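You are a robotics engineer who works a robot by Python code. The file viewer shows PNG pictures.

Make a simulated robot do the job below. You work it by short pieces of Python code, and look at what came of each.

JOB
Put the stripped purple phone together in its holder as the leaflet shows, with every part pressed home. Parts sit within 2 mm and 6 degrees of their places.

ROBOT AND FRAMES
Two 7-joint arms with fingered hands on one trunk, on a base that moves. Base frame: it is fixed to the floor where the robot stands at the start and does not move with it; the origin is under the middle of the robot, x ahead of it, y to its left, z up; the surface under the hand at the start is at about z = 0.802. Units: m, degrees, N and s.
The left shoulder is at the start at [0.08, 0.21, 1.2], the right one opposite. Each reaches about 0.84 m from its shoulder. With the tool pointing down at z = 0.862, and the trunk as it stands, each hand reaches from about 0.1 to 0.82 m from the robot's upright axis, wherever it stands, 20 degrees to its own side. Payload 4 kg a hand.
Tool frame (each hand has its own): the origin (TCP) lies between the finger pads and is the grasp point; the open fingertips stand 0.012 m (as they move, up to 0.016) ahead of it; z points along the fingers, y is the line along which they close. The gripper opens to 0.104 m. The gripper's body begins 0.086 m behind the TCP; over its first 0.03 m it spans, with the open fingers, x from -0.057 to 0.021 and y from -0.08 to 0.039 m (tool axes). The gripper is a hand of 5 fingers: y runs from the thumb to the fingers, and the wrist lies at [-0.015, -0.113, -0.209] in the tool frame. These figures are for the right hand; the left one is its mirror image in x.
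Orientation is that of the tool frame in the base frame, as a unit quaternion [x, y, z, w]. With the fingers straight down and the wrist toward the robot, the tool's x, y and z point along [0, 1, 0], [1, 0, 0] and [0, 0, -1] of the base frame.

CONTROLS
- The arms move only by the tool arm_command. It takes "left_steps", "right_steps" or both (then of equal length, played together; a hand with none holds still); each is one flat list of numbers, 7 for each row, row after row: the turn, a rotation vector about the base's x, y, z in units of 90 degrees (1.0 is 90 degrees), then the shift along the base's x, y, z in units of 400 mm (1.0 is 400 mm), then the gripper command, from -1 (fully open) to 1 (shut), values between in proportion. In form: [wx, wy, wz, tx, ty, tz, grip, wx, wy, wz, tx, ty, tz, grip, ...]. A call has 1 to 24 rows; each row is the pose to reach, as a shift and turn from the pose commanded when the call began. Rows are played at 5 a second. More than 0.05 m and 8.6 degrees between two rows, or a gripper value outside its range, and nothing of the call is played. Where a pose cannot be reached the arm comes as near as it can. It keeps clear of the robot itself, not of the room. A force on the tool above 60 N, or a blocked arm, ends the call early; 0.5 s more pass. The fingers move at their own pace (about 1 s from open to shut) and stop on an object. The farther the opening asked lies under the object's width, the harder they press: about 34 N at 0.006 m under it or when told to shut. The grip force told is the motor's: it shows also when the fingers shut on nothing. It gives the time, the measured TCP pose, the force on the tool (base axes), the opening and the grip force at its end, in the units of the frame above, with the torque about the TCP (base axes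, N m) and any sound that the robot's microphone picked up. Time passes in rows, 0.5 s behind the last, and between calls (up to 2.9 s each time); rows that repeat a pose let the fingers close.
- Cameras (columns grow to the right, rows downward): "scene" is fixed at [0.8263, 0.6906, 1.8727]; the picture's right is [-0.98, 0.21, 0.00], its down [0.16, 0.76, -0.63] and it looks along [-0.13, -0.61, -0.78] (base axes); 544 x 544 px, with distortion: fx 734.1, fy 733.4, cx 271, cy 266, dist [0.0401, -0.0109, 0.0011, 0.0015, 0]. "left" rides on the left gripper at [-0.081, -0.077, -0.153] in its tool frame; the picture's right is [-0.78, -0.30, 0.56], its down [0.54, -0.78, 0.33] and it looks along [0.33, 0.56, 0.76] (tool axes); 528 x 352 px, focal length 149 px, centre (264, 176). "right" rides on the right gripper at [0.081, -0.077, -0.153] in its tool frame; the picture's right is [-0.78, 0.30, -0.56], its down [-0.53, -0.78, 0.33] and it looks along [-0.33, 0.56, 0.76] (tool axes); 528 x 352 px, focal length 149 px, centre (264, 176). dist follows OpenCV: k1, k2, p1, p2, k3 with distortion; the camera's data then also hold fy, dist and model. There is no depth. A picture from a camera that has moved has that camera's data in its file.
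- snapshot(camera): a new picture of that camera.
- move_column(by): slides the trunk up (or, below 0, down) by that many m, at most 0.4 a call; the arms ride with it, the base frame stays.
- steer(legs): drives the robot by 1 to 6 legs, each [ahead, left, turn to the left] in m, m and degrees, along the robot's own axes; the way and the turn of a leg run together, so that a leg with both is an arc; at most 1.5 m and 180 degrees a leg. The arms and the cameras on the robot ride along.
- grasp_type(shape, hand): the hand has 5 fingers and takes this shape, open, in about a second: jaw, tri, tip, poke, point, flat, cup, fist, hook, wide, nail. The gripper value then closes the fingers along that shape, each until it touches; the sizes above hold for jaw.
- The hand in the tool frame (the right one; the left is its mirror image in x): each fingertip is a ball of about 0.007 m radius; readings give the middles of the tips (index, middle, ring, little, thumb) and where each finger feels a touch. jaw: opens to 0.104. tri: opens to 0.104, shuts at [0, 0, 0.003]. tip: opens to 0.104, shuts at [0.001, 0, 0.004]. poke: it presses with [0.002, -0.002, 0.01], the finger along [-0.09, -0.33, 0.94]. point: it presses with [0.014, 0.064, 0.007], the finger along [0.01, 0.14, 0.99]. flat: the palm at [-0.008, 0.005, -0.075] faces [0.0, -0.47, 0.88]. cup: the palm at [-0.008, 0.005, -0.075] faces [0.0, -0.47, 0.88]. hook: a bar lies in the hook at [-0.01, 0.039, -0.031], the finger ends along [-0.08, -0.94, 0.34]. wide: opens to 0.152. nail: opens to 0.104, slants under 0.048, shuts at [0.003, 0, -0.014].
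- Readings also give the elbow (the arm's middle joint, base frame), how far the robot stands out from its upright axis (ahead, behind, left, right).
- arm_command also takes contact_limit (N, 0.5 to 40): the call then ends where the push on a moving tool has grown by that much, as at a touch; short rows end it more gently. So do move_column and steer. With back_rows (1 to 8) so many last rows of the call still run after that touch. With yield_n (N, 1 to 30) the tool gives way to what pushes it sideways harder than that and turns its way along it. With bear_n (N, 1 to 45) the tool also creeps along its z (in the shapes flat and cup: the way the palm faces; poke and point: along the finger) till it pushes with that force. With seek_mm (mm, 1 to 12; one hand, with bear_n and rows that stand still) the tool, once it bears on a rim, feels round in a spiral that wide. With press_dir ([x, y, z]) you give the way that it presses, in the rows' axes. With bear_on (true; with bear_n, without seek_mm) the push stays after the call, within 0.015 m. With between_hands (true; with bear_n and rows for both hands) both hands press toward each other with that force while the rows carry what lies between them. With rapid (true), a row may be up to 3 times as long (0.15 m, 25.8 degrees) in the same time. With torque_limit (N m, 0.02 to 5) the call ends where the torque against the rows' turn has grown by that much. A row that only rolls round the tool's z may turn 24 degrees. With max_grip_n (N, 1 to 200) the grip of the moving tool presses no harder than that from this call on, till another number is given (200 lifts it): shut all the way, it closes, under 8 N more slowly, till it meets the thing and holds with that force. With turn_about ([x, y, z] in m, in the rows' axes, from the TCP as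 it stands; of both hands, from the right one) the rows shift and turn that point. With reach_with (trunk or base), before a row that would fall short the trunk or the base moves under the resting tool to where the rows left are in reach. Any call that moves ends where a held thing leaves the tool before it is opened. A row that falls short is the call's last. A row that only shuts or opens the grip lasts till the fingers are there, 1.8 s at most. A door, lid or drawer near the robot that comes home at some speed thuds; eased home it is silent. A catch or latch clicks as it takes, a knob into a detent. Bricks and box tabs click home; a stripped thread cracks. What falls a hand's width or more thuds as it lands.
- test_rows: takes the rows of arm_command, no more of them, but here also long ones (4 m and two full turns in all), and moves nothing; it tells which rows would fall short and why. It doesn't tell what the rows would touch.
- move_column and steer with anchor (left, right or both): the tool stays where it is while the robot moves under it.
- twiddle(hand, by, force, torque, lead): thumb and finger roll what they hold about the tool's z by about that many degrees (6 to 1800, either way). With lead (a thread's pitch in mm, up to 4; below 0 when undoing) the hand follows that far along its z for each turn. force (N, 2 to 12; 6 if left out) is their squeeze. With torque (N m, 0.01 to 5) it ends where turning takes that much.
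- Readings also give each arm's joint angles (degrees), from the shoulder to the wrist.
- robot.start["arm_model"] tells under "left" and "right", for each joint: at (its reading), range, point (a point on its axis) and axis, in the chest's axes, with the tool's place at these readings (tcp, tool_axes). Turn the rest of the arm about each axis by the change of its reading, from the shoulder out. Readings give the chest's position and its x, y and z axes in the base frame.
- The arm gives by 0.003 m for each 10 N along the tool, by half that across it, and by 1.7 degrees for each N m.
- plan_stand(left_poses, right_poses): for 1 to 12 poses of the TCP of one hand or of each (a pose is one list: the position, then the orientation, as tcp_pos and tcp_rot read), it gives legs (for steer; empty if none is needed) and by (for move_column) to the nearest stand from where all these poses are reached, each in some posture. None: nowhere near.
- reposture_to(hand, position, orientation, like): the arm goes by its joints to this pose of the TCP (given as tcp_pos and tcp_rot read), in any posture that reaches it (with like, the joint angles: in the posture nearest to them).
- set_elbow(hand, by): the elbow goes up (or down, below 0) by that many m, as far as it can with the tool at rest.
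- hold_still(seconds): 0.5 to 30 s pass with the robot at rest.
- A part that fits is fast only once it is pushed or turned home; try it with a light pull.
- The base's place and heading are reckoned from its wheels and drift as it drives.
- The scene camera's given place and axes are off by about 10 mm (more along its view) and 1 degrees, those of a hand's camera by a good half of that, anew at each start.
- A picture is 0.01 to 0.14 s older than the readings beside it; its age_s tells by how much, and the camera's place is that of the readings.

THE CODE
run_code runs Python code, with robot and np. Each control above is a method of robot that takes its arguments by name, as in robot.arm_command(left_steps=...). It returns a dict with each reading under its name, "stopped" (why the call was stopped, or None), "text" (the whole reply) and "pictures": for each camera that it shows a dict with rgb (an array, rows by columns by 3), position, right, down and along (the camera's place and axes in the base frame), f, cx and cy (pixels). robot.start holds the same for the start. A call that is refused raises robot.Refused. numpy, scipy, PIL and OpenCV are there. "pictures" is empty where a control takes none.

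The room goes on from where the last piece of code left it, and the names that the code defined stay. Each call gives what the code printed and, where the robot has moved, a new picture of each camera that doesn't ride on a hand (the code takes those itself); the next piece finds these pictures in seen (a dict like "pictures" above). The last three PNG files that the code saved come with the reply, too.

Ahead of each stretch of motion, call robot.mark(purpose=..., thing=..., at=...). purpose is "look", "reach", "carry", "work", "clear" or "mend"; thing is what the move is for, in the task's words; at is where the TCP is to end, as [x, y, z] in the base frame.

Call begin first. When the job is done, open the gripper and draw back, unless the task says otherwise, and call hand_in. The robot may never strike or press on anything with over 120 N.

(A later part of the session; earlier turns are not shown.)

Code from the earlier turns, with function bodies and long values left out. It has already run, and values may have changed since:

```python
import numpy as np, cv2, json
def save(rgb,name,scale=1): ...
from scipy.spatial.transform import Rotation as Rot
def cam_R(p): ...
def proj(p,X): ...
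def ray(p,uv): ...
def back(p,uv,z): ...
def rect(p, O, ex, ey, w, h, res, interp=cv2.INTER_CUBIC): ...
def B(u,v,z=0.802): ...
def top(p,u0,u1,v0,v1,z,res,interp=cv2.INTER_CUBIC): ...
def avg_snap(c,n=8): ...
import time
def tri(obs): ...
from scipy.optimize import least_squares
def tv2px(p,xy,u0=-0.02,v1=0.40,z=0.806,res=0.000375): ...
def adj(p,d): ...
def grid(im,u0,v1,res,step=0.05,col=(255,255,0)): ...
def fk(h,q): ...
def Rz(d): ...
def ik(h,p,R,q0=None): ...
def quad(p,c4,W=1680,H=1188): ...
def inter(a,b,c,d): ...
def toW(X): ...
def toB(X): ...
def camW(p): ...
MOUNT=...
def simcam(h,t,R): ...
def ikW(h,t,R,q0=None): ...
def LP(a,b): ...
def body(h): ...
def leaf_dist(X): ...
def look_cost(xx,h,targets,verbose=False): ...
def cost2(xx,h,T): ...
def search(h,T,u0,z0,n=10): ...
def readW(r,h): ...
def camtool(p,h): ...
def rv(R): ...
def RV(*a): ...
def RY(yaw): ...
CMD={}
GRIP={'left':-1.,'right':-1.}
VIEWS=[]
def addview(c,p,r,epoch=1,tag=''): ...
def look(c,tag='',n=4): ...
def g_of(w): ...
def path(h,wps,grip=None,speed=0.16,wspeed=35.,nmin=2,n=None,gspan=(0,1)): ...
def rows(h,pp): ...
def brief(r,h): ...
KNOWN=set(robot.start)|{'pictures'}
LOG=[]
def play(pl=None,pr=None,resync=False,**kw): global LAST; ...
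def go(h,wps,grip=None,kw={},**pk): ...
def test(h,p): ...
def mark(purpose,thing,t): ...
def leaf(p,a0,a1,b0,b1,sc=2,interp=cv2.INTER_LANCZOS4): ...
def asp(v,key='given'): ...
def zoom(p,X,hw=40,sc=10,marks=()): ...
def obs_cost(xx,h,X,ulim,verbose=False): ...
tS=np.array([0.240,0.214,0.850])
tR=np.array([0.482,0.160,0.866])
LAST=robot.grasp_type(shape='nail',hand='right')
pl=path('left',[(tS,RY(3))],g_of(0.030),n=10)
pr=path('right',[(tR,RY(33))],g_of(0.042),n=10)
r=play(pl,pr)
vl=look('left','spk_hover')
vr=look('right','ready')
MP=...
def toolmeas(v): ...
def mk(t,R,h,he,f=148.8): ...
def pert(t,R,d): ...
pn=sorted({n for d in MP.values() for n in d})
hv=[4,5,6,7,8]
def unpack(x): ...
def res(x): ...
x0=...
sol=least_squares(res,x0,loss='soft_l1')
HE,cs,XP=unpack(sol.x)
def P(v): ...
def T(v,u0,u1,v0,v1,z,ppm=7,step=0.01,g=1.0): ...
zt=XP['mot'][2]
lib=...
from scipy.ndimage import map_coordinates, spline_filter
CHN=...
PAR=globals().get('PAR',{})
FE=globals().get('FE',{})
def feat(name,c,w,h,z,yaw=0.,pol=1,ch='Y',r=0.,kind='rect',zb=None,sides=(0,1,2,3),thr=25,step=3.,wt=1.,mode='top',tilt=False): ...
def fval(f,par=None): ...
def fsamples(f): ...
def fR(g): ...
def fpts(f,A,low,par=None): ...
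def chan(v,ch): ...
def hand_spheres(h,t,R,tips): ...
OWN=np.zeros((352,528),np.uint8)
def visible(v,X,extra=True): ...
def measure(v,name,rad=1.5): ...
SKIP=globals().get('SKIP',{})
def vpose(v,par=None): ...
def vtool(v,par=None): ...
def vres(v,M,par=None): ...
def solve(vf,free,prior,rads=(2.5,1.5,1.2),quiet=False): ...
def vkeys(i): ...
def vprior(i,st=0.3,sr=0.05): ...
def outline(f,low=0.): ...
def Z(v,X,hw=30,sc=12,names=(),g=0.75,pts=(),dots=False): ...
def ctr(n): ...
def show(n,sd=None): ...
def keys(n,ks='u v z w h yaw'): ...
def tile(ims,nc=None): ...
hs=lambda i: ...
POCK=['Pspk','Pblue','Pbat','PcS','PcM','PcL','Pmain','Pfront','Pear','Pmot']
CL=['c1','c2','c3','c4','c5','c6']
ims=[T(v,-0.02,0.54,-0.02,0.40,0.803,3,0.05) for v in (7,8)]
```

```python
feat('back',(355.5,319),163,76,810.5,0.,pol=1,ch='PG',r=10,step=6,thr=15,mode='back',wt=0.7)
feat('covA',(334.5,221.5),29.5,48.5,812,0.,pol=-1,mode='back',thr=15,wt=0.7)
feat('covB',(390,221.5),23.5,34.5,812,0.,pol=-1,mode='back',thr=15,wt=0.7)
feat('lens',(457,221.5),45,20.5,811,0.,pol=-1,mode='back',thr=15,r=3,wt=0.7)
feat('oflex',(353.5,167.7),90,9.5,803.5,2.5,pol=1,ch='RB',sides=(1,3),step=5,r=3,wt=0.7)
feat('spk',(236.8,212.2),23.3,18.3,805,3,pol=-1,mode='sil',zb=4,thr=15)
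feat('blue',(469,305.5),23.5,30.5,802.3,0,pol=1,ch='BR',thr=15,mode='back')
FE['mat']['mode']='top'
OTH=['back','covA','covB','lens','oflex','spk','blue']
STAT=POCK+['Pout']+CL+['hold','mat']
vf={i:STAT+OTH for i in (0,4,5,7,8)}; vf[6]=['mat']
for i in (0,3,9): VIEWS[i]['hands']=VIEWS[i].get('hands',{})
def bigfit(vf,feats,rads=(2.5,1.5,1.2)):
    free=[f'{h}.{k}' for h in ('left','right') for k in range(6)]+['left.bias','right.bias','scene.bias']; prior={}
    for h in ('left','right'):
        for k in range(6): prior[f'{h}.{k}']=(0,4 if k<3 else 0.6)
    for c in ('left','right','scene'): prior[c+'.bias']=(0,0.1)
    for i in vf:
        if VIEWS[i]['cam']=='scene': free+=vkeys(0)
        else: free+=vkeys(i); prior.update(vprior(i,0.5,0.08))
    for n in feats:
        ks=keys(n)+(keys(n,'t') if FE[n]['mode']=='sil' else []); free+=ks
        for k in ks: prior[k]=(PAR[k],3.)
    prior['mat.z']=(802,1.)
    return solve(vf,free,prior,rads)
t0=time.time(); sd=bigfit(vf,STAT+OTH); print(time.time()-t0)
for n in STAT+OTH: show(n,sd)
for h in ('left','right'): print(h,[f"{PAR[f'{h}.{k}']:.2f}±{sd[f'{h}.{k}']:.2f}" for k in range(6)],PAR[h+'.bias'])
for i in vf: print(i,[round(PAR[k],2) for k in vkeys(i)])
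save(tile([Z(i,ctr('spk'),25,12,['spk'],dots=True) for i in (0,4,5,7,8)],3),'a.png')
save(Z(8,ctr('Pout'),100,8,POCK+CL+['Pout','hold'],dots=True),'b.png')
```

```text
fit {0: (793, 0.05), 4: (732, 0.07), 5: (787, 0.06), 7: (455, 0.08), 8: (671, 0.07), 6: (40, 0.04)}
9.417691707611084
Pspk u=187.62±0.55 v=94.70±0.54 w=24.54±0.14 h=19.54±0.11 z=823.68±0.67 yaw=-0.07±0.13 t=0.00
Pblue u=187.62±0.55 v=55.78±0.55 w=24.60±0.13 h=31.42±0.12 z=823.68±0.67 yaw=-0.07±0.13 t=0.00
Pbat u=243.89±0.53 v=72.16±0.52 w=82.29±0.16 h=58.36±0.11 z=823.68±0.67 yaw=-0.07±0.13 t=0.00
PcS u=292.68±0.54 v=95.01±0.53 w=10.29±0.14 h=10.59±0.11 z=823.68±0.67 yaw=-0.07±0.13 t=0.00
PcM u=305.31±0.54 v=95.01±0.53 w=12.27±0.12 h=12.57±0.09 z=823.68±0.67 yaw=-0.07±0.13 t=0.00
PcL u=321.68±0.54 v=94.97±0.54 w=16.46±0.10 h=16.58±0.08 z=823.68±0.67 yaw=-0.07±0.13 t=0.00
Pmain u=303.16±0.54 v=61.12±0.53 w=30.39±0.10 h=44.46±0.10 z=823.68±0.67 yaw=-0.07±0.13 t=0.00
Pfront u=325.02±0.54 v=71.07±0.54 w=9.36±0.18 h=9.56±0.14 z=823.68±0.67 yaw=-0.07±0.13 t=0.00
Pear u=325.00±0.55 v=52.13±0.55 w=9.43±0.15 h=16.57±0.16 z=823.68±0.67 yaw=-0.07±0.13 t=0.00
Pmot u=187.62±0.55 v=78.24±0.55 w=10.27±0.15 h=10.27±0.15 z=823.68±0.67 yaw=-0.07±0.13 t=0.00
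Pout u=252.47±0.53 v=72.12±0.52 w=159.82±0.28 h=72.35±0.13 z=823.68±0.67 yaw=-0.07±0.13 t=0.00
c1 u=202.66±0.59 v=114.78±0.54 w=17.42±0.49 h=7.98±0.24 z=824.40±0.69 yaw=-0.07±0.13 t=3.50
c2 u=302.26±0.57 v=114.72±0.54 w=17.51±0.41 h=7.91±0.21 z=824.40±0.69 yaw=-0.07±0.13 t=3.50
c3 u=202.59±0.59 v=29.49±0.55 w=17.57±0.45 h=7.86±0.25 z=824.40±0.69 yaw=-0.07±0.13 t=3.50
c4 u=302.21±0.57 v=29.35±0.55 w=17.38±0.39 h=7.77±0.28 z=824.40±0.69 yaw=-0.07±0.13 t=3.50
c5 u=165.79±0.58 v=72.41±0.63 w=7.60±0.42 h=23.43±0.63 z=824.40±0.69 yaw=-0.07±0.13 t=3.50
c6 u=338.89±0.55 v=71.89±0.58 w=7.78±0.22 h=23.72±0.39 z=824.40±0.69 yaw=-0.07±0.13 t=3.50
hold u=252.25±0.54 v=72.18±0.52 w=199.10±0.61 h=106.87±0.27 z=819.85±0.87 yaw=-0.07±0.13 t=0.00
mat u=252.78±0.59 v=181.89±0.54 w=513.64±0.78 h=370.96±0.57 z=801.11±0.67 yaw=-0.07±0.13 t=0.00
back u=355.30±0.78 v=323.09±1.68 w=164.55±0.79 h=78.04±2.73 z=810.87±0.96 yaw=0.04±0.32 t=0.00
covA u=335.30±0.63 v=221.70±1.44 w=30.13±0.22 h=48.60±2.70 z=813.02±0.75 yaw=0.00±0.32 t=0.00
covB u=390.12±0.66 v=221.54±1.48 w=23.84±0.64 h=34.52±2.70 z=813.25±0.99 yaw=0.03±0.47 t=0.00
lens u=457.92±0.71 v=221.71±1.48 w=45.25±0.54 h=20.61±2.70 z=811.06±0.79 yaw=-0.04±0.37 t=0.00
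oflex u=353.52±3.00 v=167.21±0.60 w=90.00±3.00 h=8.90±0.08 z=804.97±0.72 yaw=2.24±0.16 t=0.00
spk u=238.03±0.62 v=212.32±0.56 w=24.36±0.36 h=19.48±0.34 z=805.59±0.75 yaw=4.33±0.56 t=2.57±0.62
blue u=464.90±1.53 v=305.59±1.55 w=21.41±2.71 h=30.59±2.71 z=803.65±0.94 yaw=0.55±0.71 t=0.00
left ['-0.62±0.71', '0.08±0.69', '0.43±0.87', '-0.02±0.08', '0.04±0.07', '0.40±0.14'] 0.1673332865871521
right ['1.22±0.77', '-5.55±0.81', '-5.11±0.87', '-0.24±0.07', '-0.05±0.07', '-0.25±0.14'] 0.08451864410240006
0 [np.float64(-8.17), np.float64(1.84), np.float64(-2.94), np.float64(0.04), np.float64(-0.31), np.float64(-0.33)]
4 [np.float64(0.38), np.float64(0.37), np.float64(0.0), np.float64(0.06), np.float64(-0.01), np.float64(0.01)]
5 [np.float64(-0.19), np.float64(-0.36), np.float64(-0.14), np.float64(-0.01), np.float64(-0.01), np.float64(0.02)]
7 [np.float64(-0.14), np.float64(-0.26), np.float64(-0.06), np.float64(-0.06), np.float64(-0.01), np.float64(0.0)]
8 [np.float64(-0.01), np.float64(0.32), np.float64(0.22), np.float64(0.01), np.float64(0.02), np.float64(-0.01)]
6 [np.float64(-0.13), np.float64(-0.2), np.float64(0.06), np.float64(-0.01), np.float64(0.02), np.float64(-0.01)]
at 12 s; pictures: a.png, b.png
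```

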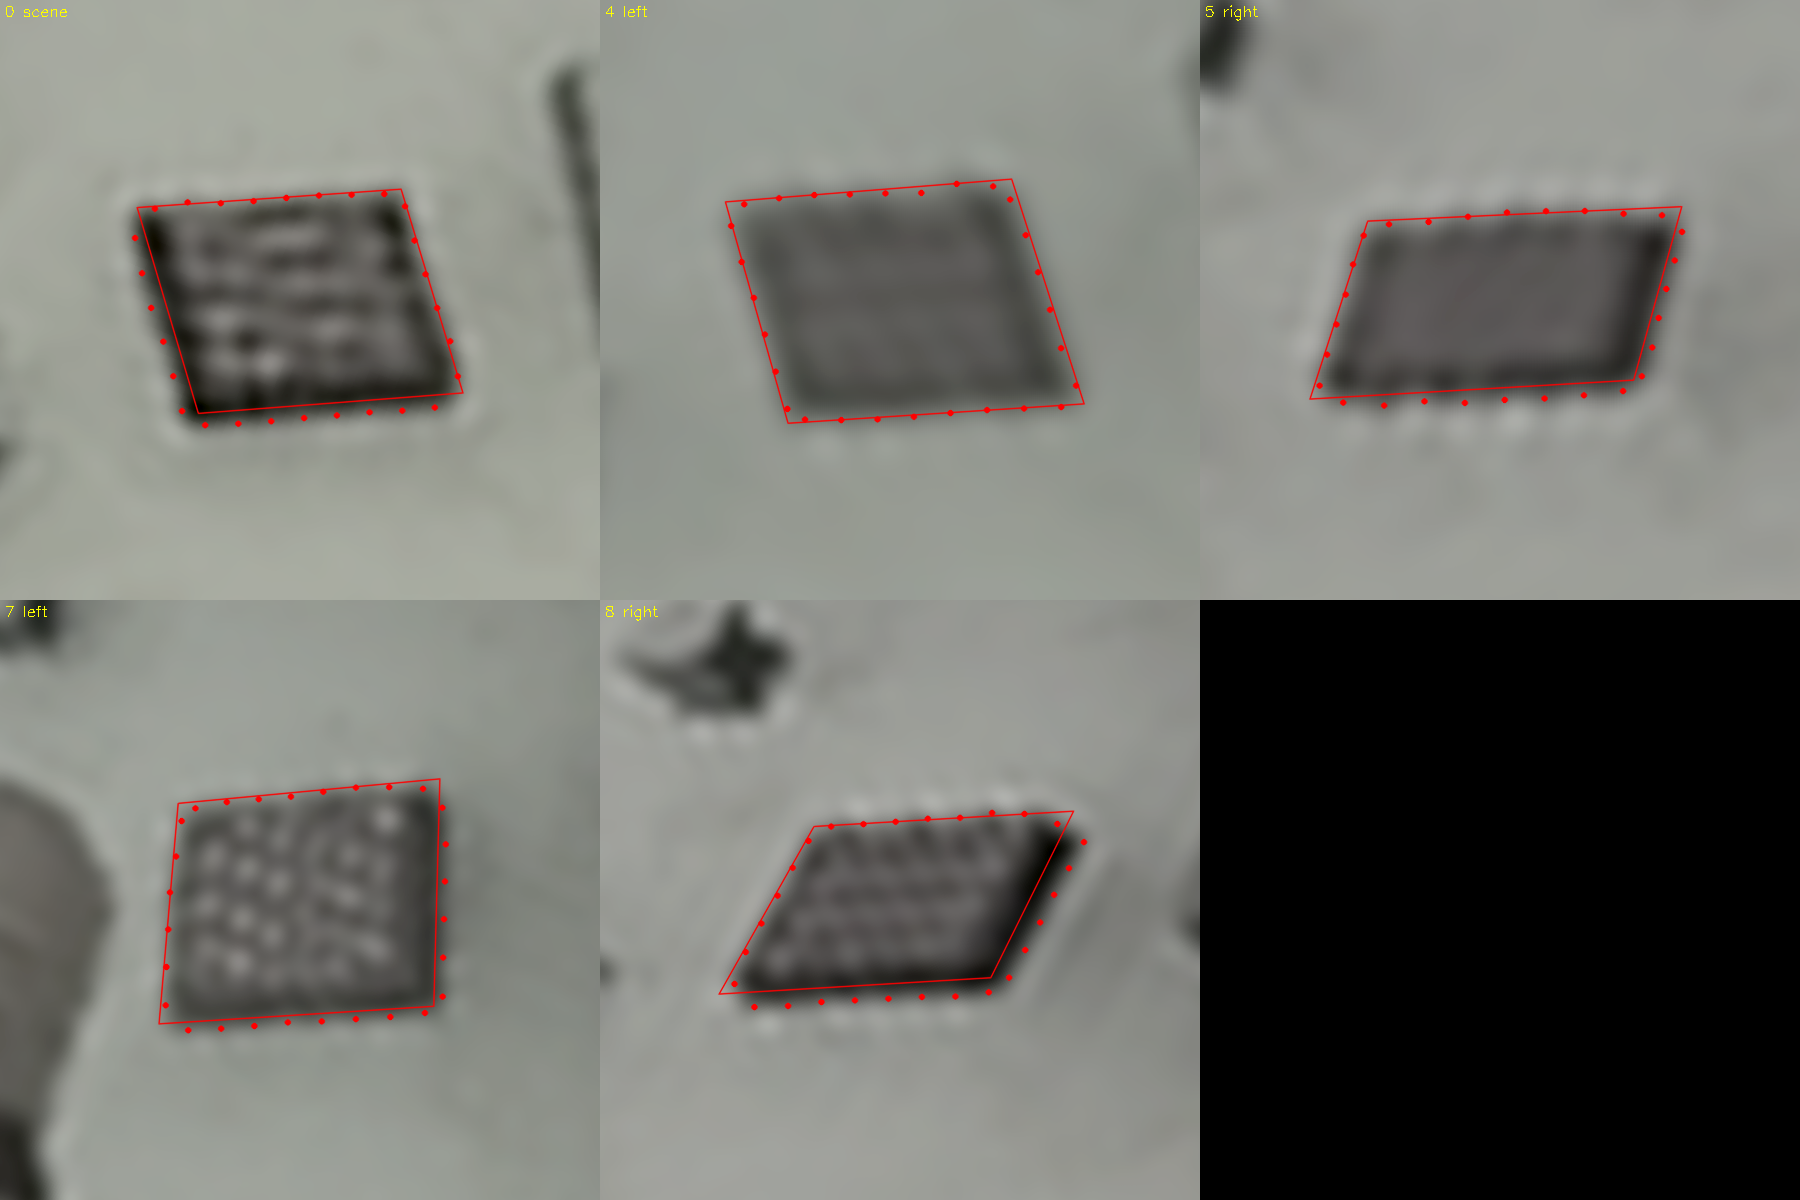

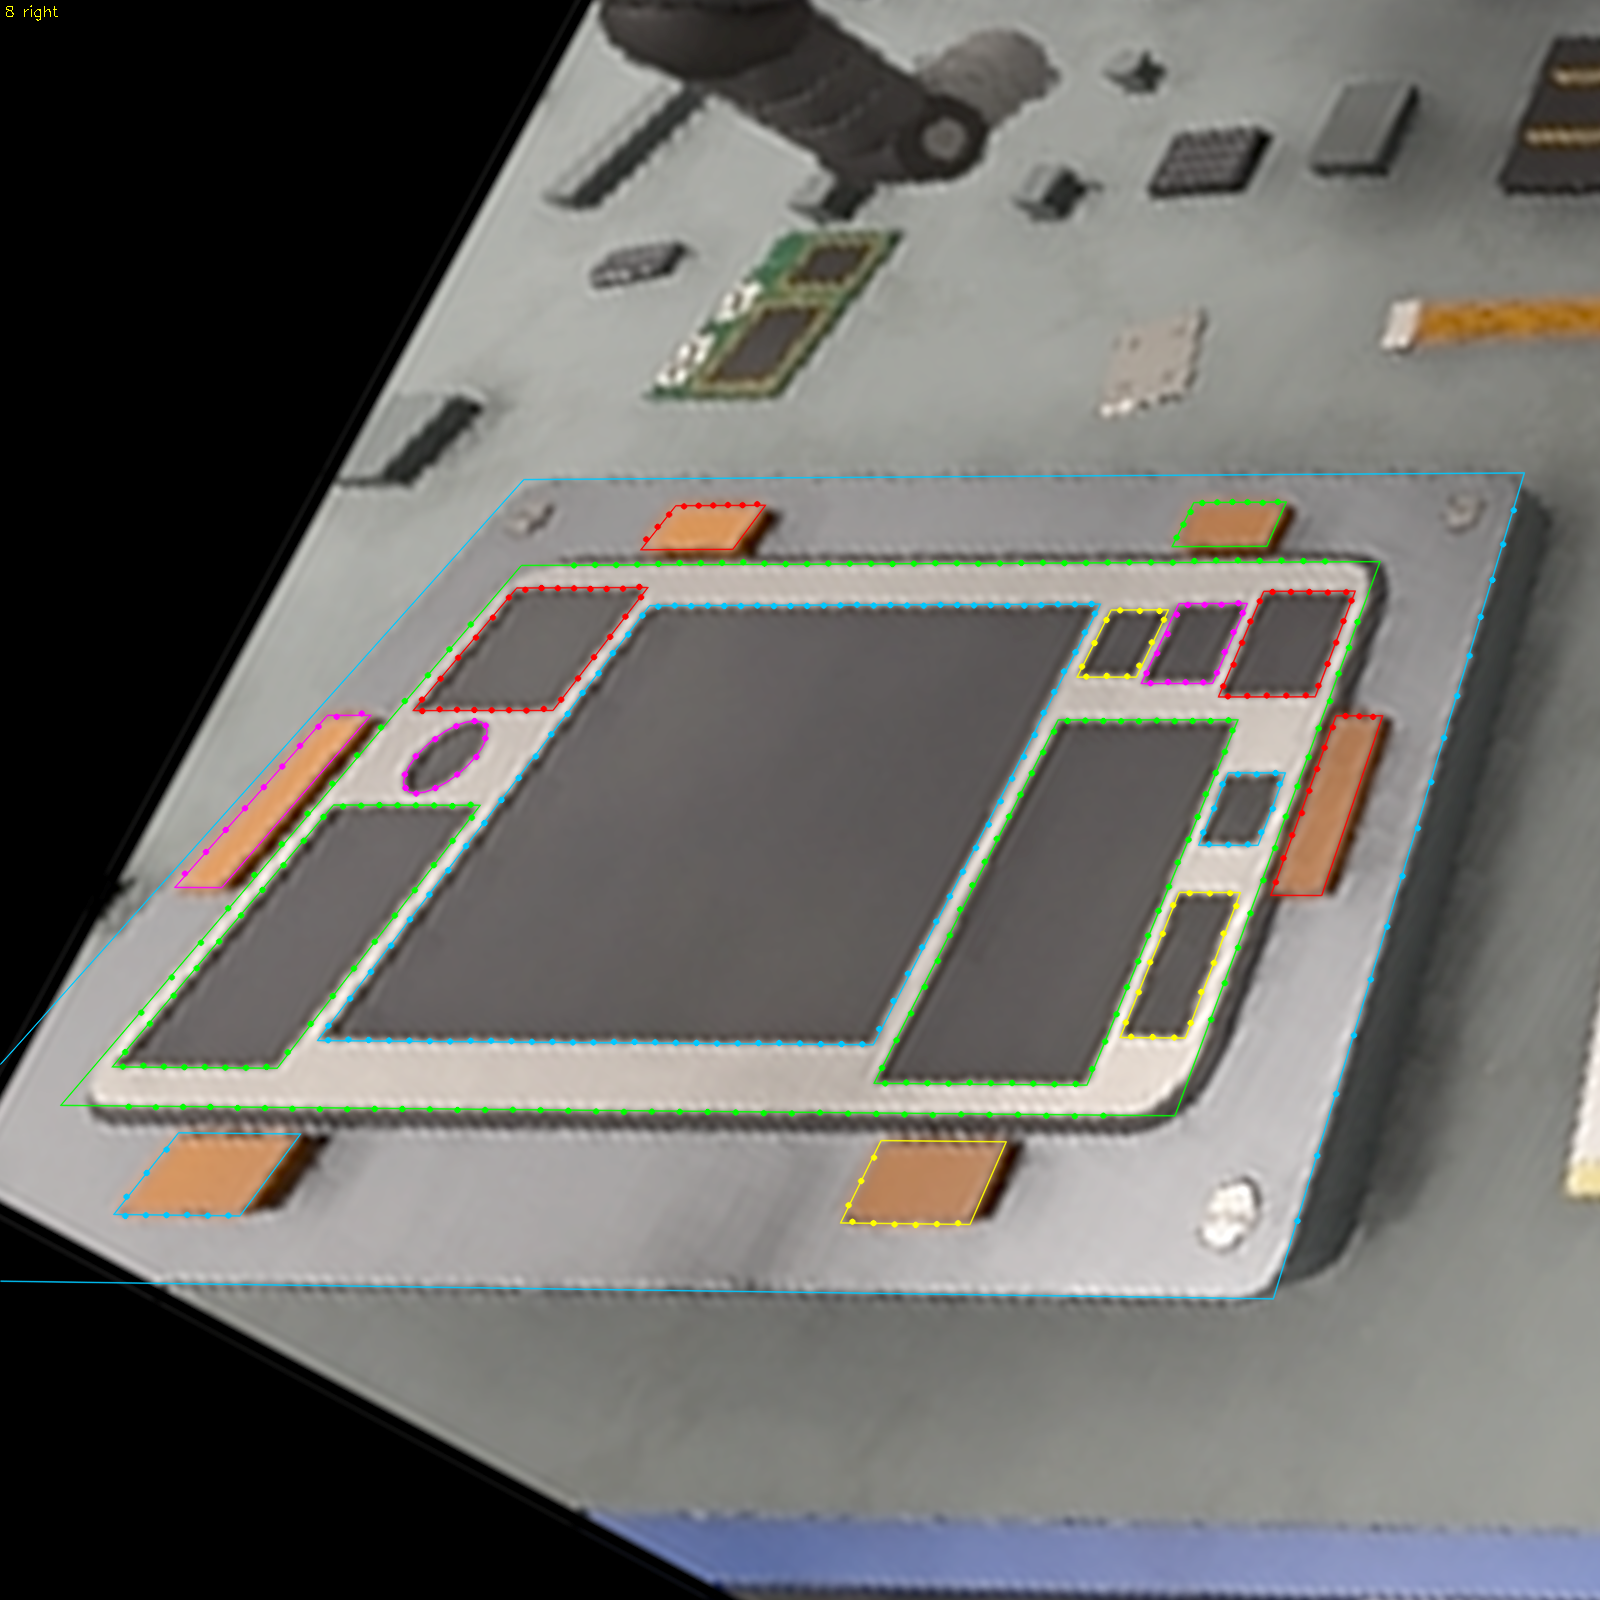

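```python
t,R=vtool(VIEWS[7]); tips=t+VIEWS[7]['tips']@R.T
print(t*1000,rv(R),CMD['left'][0]*1000,tips[[0,4]]*1000)
t8,R8=vtool(VIEWS[8]); print(t8*1000,rv(R8),CMD['right'][0]*1000)
for i in (4,6,7,5,8): print(i,((vtool(VIEWS[i])[0]-VIEWS[i]['cmd'][0])*1000).round(2),np.degrees(Rot.from_matrix(vtool(VIEWS[i])[1]@VIEWS[i]['cmd'][1].T).as_rotvec()).round(2))
mid=(tips[0]+tips[4])/2
pts=[(tips[0],0),(tips[4],0),(tips[0],.007),(tips[4],.007)]
def Zr(v,X,hw,sc,pts=(),g=0.55,rot=0,names=()):
    v=VIEWS[v] if isinstance(v,int) else v
    p=v['pose']; c=proj(p,X)[0]; e=proj(p,X+[0,0,-0.001])[0]-c; a=np.arctan2(e[1],e[0])-np.pi/2
    J=np.stack([proj(p,X+0.001*k)[0]-c for k in np.eye(3)],1); d=X-p['position']; d/=np.linalg.norm(d)
    ex=np.cross(d,[0,0,1.]); ex/=np.linalg.norm(ex); ey=np.cross(d,ex)
    O=X-ex*hw/1000-ey*hw/1000; im=rect(P(v),O,ex,ey,2*hw/1000,2*hw/1000,0.001/sc,cv2.INTER_LANCZOS4); im=(255*(im/255.)**g).astype(np.uint8)
    def tr(Y):
        Y=np.atleast_2d(Y); dd=Y-p['position']; k=((X-p['position'])@d)/(dd@d); Q=p['position']+dd*k[:,None]-O; return np.c_[Q@ex,Q@ey]*1000*sc,k
    for Y,rad in pts:
        q,k=tr(Y); cv2.circle(im,tuple(int(a) for a in q[0]),int(max(2,rad*1000*sc*k[0])),(255,255,0),1,cv2.LINE_AA)
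    for j,n in enumerate(names):
        for low in ([0,1] if PAR[FE[n]['k']['t']] else [0]): cv2.polylines(im,[np.int32(tr(outline(FE[n],low))[0]*16)],False,[(255,0,0),(0,255,0),(0,200,255),(255,0,255)][j%4],1,cv2.LINE_AA,4)
    cv2.putText(im,f"{v['id']} {v['cam']}",(4,16),0,0.5,(255,255,0),1)
    return im
save(tile([Zr(7,mid,45,10,pts),Zr(8,mid,45,10,pts)]),'a.png')
```

```text
[238.03692879 214.54086867 851.71464821] [ 0.13799605 -0.04528102  3.2701045 ] [240. 214. 850.] [[238.49492011 237.87200772 865.57171119]
 [240.86441883 191.12904769 866.3598501 ]]
[479.23473408 159.58631714 867.35023194] [-0.22157983  0.18213318 32.9485055 ] [482. 160. 866.]
4 [0.38 0.37 0.  ] [0.06 0.19 0.01]
6 [-1.68 -0.49 -0.36] [-0.1   0.15 -0.18]
7 [-1.96  0.54  1.71] [ 0.14 -0.04  0.27]
5 [-0.19 -0.36 -0.14] [-0.08  0.12  0.02]
8 [-2.77 -0.41  1.35] [-0.26  0.11 -0.05]
at 12 s; pictures: a.png
```

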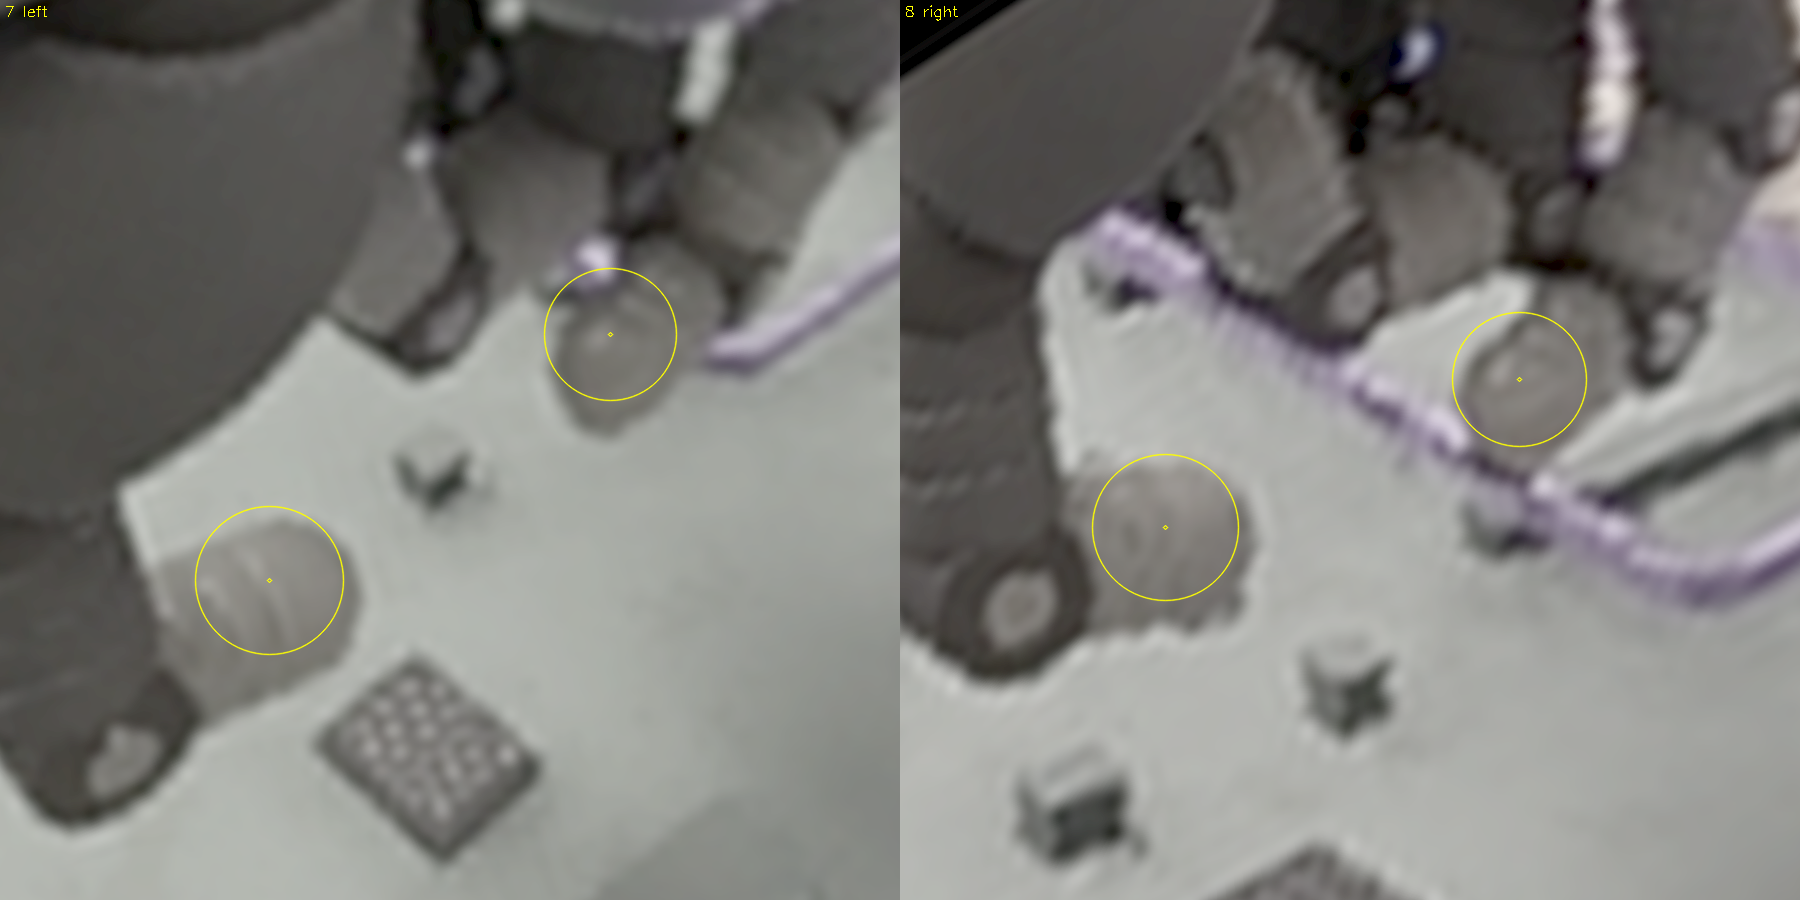

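```python
def zr2px(v,X,hw,sc,q):
    v=VIEWS[v] if isinstance(v,int) else v
    p=v['pose']; d=X-p['position']; d/=np.linalg.norm(d); ex=np.cross(d,[0,0,1.]); ex/=np.linalg.norm(ex); ey=np.cross(d,ex)
    return proj(p,X+ex*(q[0]/sc-hw)/1000+ey*(q[1]/sc-hw)/1000)[0]
for n,a,b in [('thumb disc',(122,760),(120,605)),('thumb nail',(345,655),(342,612)),('index nail',(608,436),(622,478))]:
    X=tri([(VIEWS[7]['pose'],zr2px(7,mid,45,10,a)),(VIEWS[8]['pose'],zr2px(8,mid,45,10,b))])
    print(n,((X-t)@R*1000).round(1))
OFF={'left':np.array([-0.002,0.0005,0.0017]),'right':np.array([-0.0028,-0.0004,0.0013])}
```

```text
thumb disc [ -9.8 -46.2 -19.7]
thumb nail [ -9.3 -20.9  -7.7]
index nail [-7.5 18.  -6.4]
at 12 s; pictures: none, as the robot has not moved
```

```python
lib2=r'''
CUR={}
def hands_now():
    out={}
    for h in ('left','right'):
        t,R=readW(LAST,h); out[h]=(t,R,np.array(LAST[h+'_fingertips']))
    return out
def loc(cams=('left','right'),tag='',occ=(),sync=True,quiet=False):
    vs=[]
    for c in cams:
        v=look(c,tag); v['hands']=hands_now(); v['occ']=list(OCC)+list(occ); i=v['id']
        if c=='scene':
            v['base']=VIEWS[0]['base']; v['pid']=0; v['pose']=vpose(v); vs.append(i); continue
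        v['tm']=toolmeas(v)
        for k in vkeys(i): PAR[k]=0.
        v['used']=list(REF)
        sd=solve({i:REF},vkeys(i),vprior(i,0.5,0.08),(2.0,1.2),quiet=True)
        t,R=vtool(v); n=sum(len(m['w']) for m in v['M'].values()); rr=vres(v,list(v['M'].values()))
        if not quiet: print(f"view {i} {c}: tool",(t*1000).round(2),rv(R).round(2),'minus cmd',((t-CMD[c][0])*1000).round(2),'d',np.round([PAR[k] for k in vkeys(i)],2),'n',n,'res',round(float(np.median(np.abs(rr)))*.37,2) if n else None)
        if sync: CMD[c]=(t,R)
        CUR[c]=i; vs.append(i)
    for i in vs:
        for j in vs:
            if VIEWS[j]['cam']!='scene': VIEWS[i]['hands'][VIEWS[j]['cam']]=(*vtool(VIEWS[j]),VIEWS[j]['tips'])
    return vs
def hold(h,n,grip=None): return [(CMD[h][0].copy(),CMD[h][1].copy(),GRIP[h] if grip is None else grip)]*n
def do(h,p,**kw): return play(*((p,None) if h=='left' else (None,p)),**kw)
def bear(h,n,f,grip=None,p=None,**kw):
    t0=(p[-1][0] if p else CMD[h][0]).copy(); r=do(h,p or hold(h,n,grip),bear_n=f,**kw)
    t=readW(r,h)[0]; Fz=r[h+'_wrist_force'][2]
    CMD[h]=(np.r_[t[:2] if (r['stopped'] or 'seek_mm' in kw) else t0[:2],t[2]-0.0003*max(Fz,0)],CMD[h][1]); return r
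def tipsW(i): v=VIEWS[i]; t,R=vtool(v); return t+v['tips']@R.T
def extra(r):
    keep=[l for l in r['text'].split('\n') if not any(l.startswith(k+':') for k in KNOWN) and 'joints allow' not in l]
    print('   '+' | '.join(keep))
KNOWN|={"left joints allow a turn about the tool's z of","right joints allow a turn about the tool's z of"}
'''
open('lib2.py','w').write(lib2); exec(lib2)
OCC=[]; REF=STAT+['back','covA','covB','lens','oflex']
CMD['left']=vtool(VIEWS[7]); CMD['right']=vtool(VIEWS[8])
tg=np.array([0.2360,0.2121,0.8015])
mark('reach','the loudspeaker',[tg[0],tg[1],0.795])
go('left',[(tg,RY(4.3))],speed=0.07,nmin=4)
r=bear('left',5,3); extra(r); print(r['left_fingertips'])
a,b=loc(tag='spk_down',sync=False)
tp=tipsW(a); pts=[(tp[0],.007),(tp[4],.007)]
save(tile([Zr(a,ctr('spk'),40,11,pts,names=['spk']),Zr(b,ctr('spk'),40,11,pts,names=['spk'])]),'a.png')
```

```text
[13.1] left read [236.3 210.2 798.9] [-0.3  0.2  4.1] cmd [236.  212.1 801.5] [ 0.  -0.   4.3] F [ 0.2 -0.4 -0.1] w 0.0305 gf 0.1 stopped None {}
[14.5] left read [236.2 210.9 798.5] [0.1 0.1 4.1] cmd [236.  212.1 801.5] [ 0.  -0.   4.3] F [0.3 0.1 3.6] w 0.0297 gf 0.0 stopped None {'left_mean force': [0.02, -0.05, 2.4], 'left_touch': [[-0.0059, 0.0245, -0.0066], None, None, None, None], 'right_mean force': [-0.2, 0.03, -0.35]}
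   left_mean force: [0.02, -0.05, 2.4] | left_touch: [[-0.0059, 0.0245, -0.0066], -, -, -, -] | right_mean force: [-0.2, 0.03, -0.35]
[[-0.0023, 0.022, -0.0143], [0.0091, -0.0046, -0.0468], [0.0253, -0.0067, -0.0544], [0.0371, -0.0091, -0.0617], [-0.0015, -0.0235, -0.0147]]
view 10 left: tool [235.63 210.42 799.96] [0.21 0.04 4.09] minus cmd [-0.37 -1.68  2.54] d [-0.9  -0.63  0.77  0.08  0.    0.03] n 299 res 0.09
view 11 right: tool [479.11 159.78 867.26] [-0.25  0.18 32.96] minus cmd [-0.13  0.2  -0.09] d [-0.21  0.39  0.24 -0.01  0.02  0.01] n 640 res 0.07
at 15 s; pictures: scene, a.png
```

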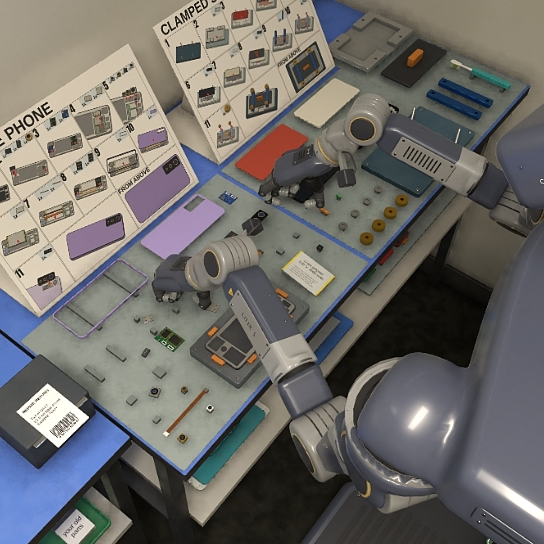

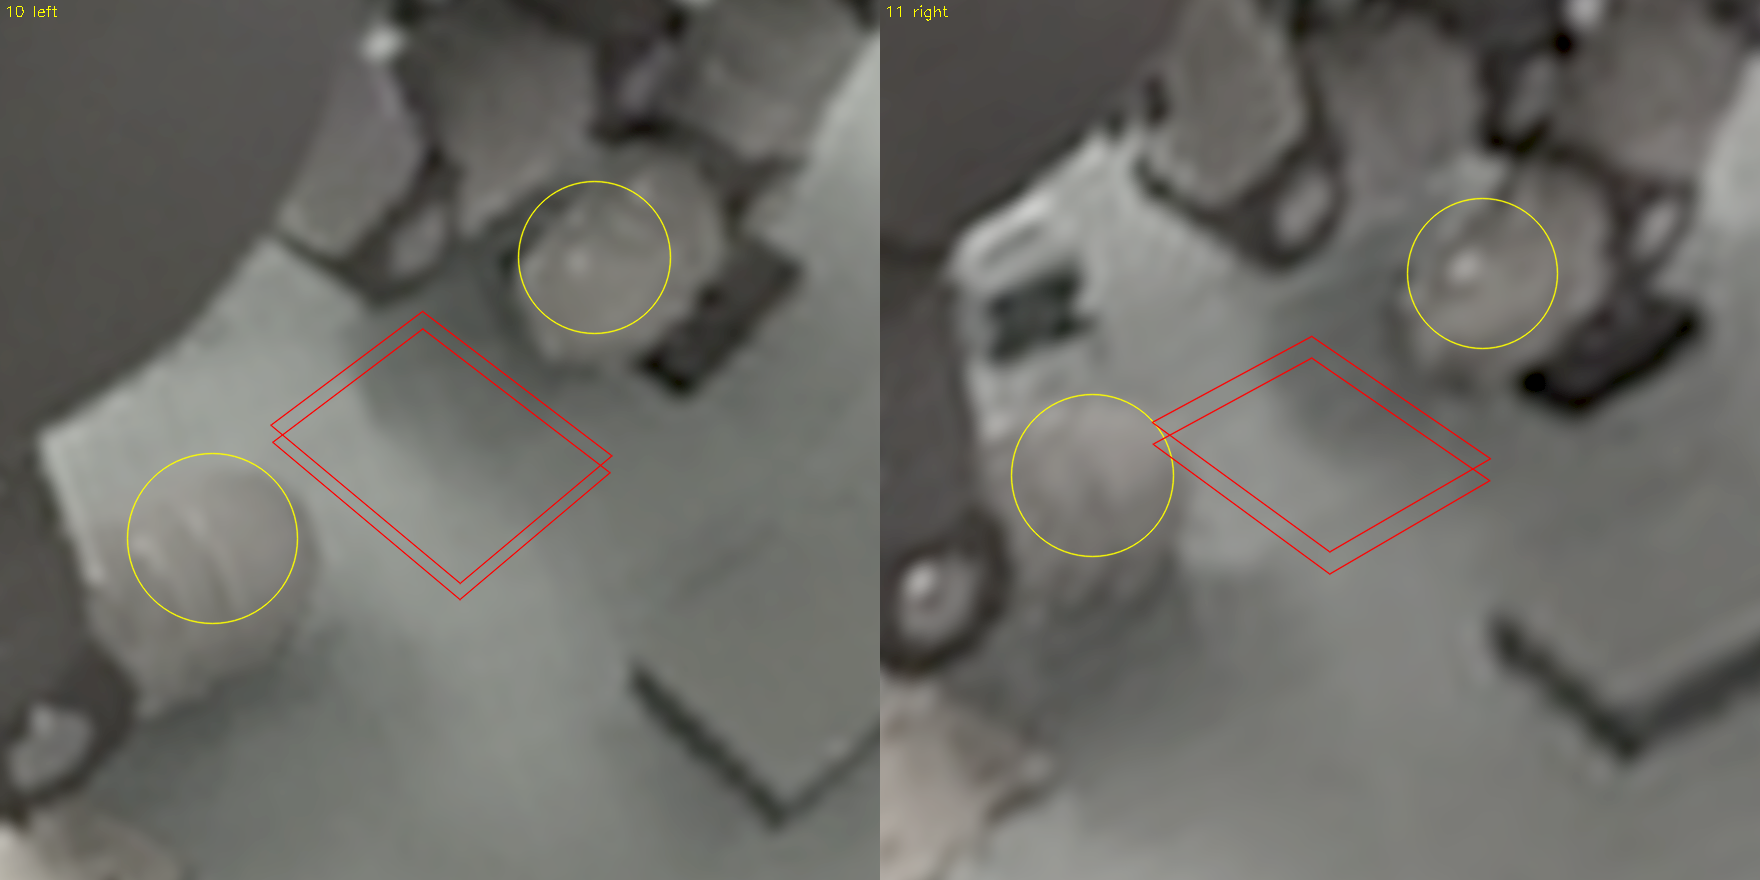

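```python
for l in LOG[-4:]:
    print(l['time'],l['chest position'],l['left_joint angles'],l['left_elbow'],l['left_fingertips'][0],l['left_fingertips'][4])
print(LOG[-2]['text'])
print(np.array(rows('left',path('left',[(CMD['left'][0]+[0,0,-0.05],CMD['left'][1])],speed=0.07,nmin=4))).reshape(-1,7))
save(VIEWS[10]['rgb'],'a.png',3)
sc_=loc(('scene',))[0]
save(tile([T(v,0.17,0.31,0.16,0.30,0.804,6,0.01,0.6) for v in (7,10,11,sc_)],2),'b.png')
```

```text
7.7 [0.4095, 0.3582, 1.1994] [-14.9, 59.1, 9.2, 47.7, -40.8, -68.9, 29.9] [0.7215, 0.2145, 1.0288] [-0.0018, 0.0233, -0.0138] [-0.0018, -0.0224, -0.0155]
11.9 [0.4091, 0.3584, 1.1997] [-32.5, 35.3, 10.7, 74.6, -21.8, -75.2, 24.3] [0.6378, 0.2821, 0.9438] [-0.0018, 0.0233, -0.0138] [-0.0015, -0.0235, -0.0147]
13.1 [0.4092, 0.3584, 1.1997] [-32.6, 31.4, 10.6, 70.1, -22.6, -68.0, 28.3] [0.6351, 0.2993, 0.9344] [-0.0018, 0.0233, -0.0138] [-0.0015, -0.0235, -0.0147]
14.5 [0.4089, 0.3586, 1.1997] [-32.5, 31.3, 10.6, 70.0, -22.7, -67.6, 28.4] [0.6365, 0.3005, 0.9327] [-0.0023, 0.022, -0.0143] [-0.0015, -0.0235, -0.0147]
time: 13.1
left_tcp_pos: [0.7997, -0.069, 0.7989]
left_tcp_rot: [0.924, 0.383, 0.001, -0.003]
left_wrist_force: [-0.4, 0.2, -0.1]
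left_moment: [-0.02, -0.03, -0.01]
left_gripper_width: 0.0305
left_gripper_force: 0.1
left_shape: nail
left_fingertips: [[-0.0018, 0.0233, -0.0138], [0.0091, -0.0046, -0.0468], [0.0253, -0.0067, -0.0544], [0.0371, -0.0091, -0.0617], [-0.0015, -0.0235, -0.0147]]
left_joint angles: [-32.6, 31.4, 10.6, 70.1, -22.6, -68.0, 28.3]
left_elbow: [0.6351, 0.2993, 0.9344]
right_tcp_pos: [0.5827, -0.1895, 0.8669]
right_tcp_rot: [0.799, 0.601, 0.0, -0.002]
right_wrist_force: [-0.7, -0.3, 0.8]
right_moment: [-0.01, -0.02, -0.02]
right_gripper_width: 0.0424
right_gripper_force: 0.1
right_shape: nail
right_fingertips: [[0.002, 0.0281, -0.0134], [-0.0083, -0.0045, -0.0466], [-0.0248, -0.0069, -0.0546], [-0.0358, -0.009, -0.062], [0.0016, -0.0288, -0.0148]]
right_joint angles: [57.4, 43.8, -66.4, 90.5, 52.6, -71.2, -17.8]
right_elbow: [0.2233, -0.024, 0.9764]
left joints allow a turn about the tool's z of: [110.0, -80.0]
trunk travel left (down, up): [-0.575, 0.265]
robot x, y, heading: [0.4027, 0.3617, -49.1]
stands out: [0.646, 0.27, 0.298, 0.462]
chest position: [0.4092, 0.3584, 1.1997]
chest axes: [[0.6535, -0.7569, -0.0025], [0.7569, 0.6535, 0.001], [0.0009, -0.0026, 1.0]]
[[ 0.        0.        0.        0.        0.       -0.025977  0.423077]
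 [ 0.        0.        0.        0.        0.       -0.0625    0.423077]
 [ 0.        0.        0.        0.        0.       -0.099023  0.423077]
 [ 0.        0.        0.        0.        0.       -0.125     0.423077]]
at 15 s; pictures: a.png, b.png
```

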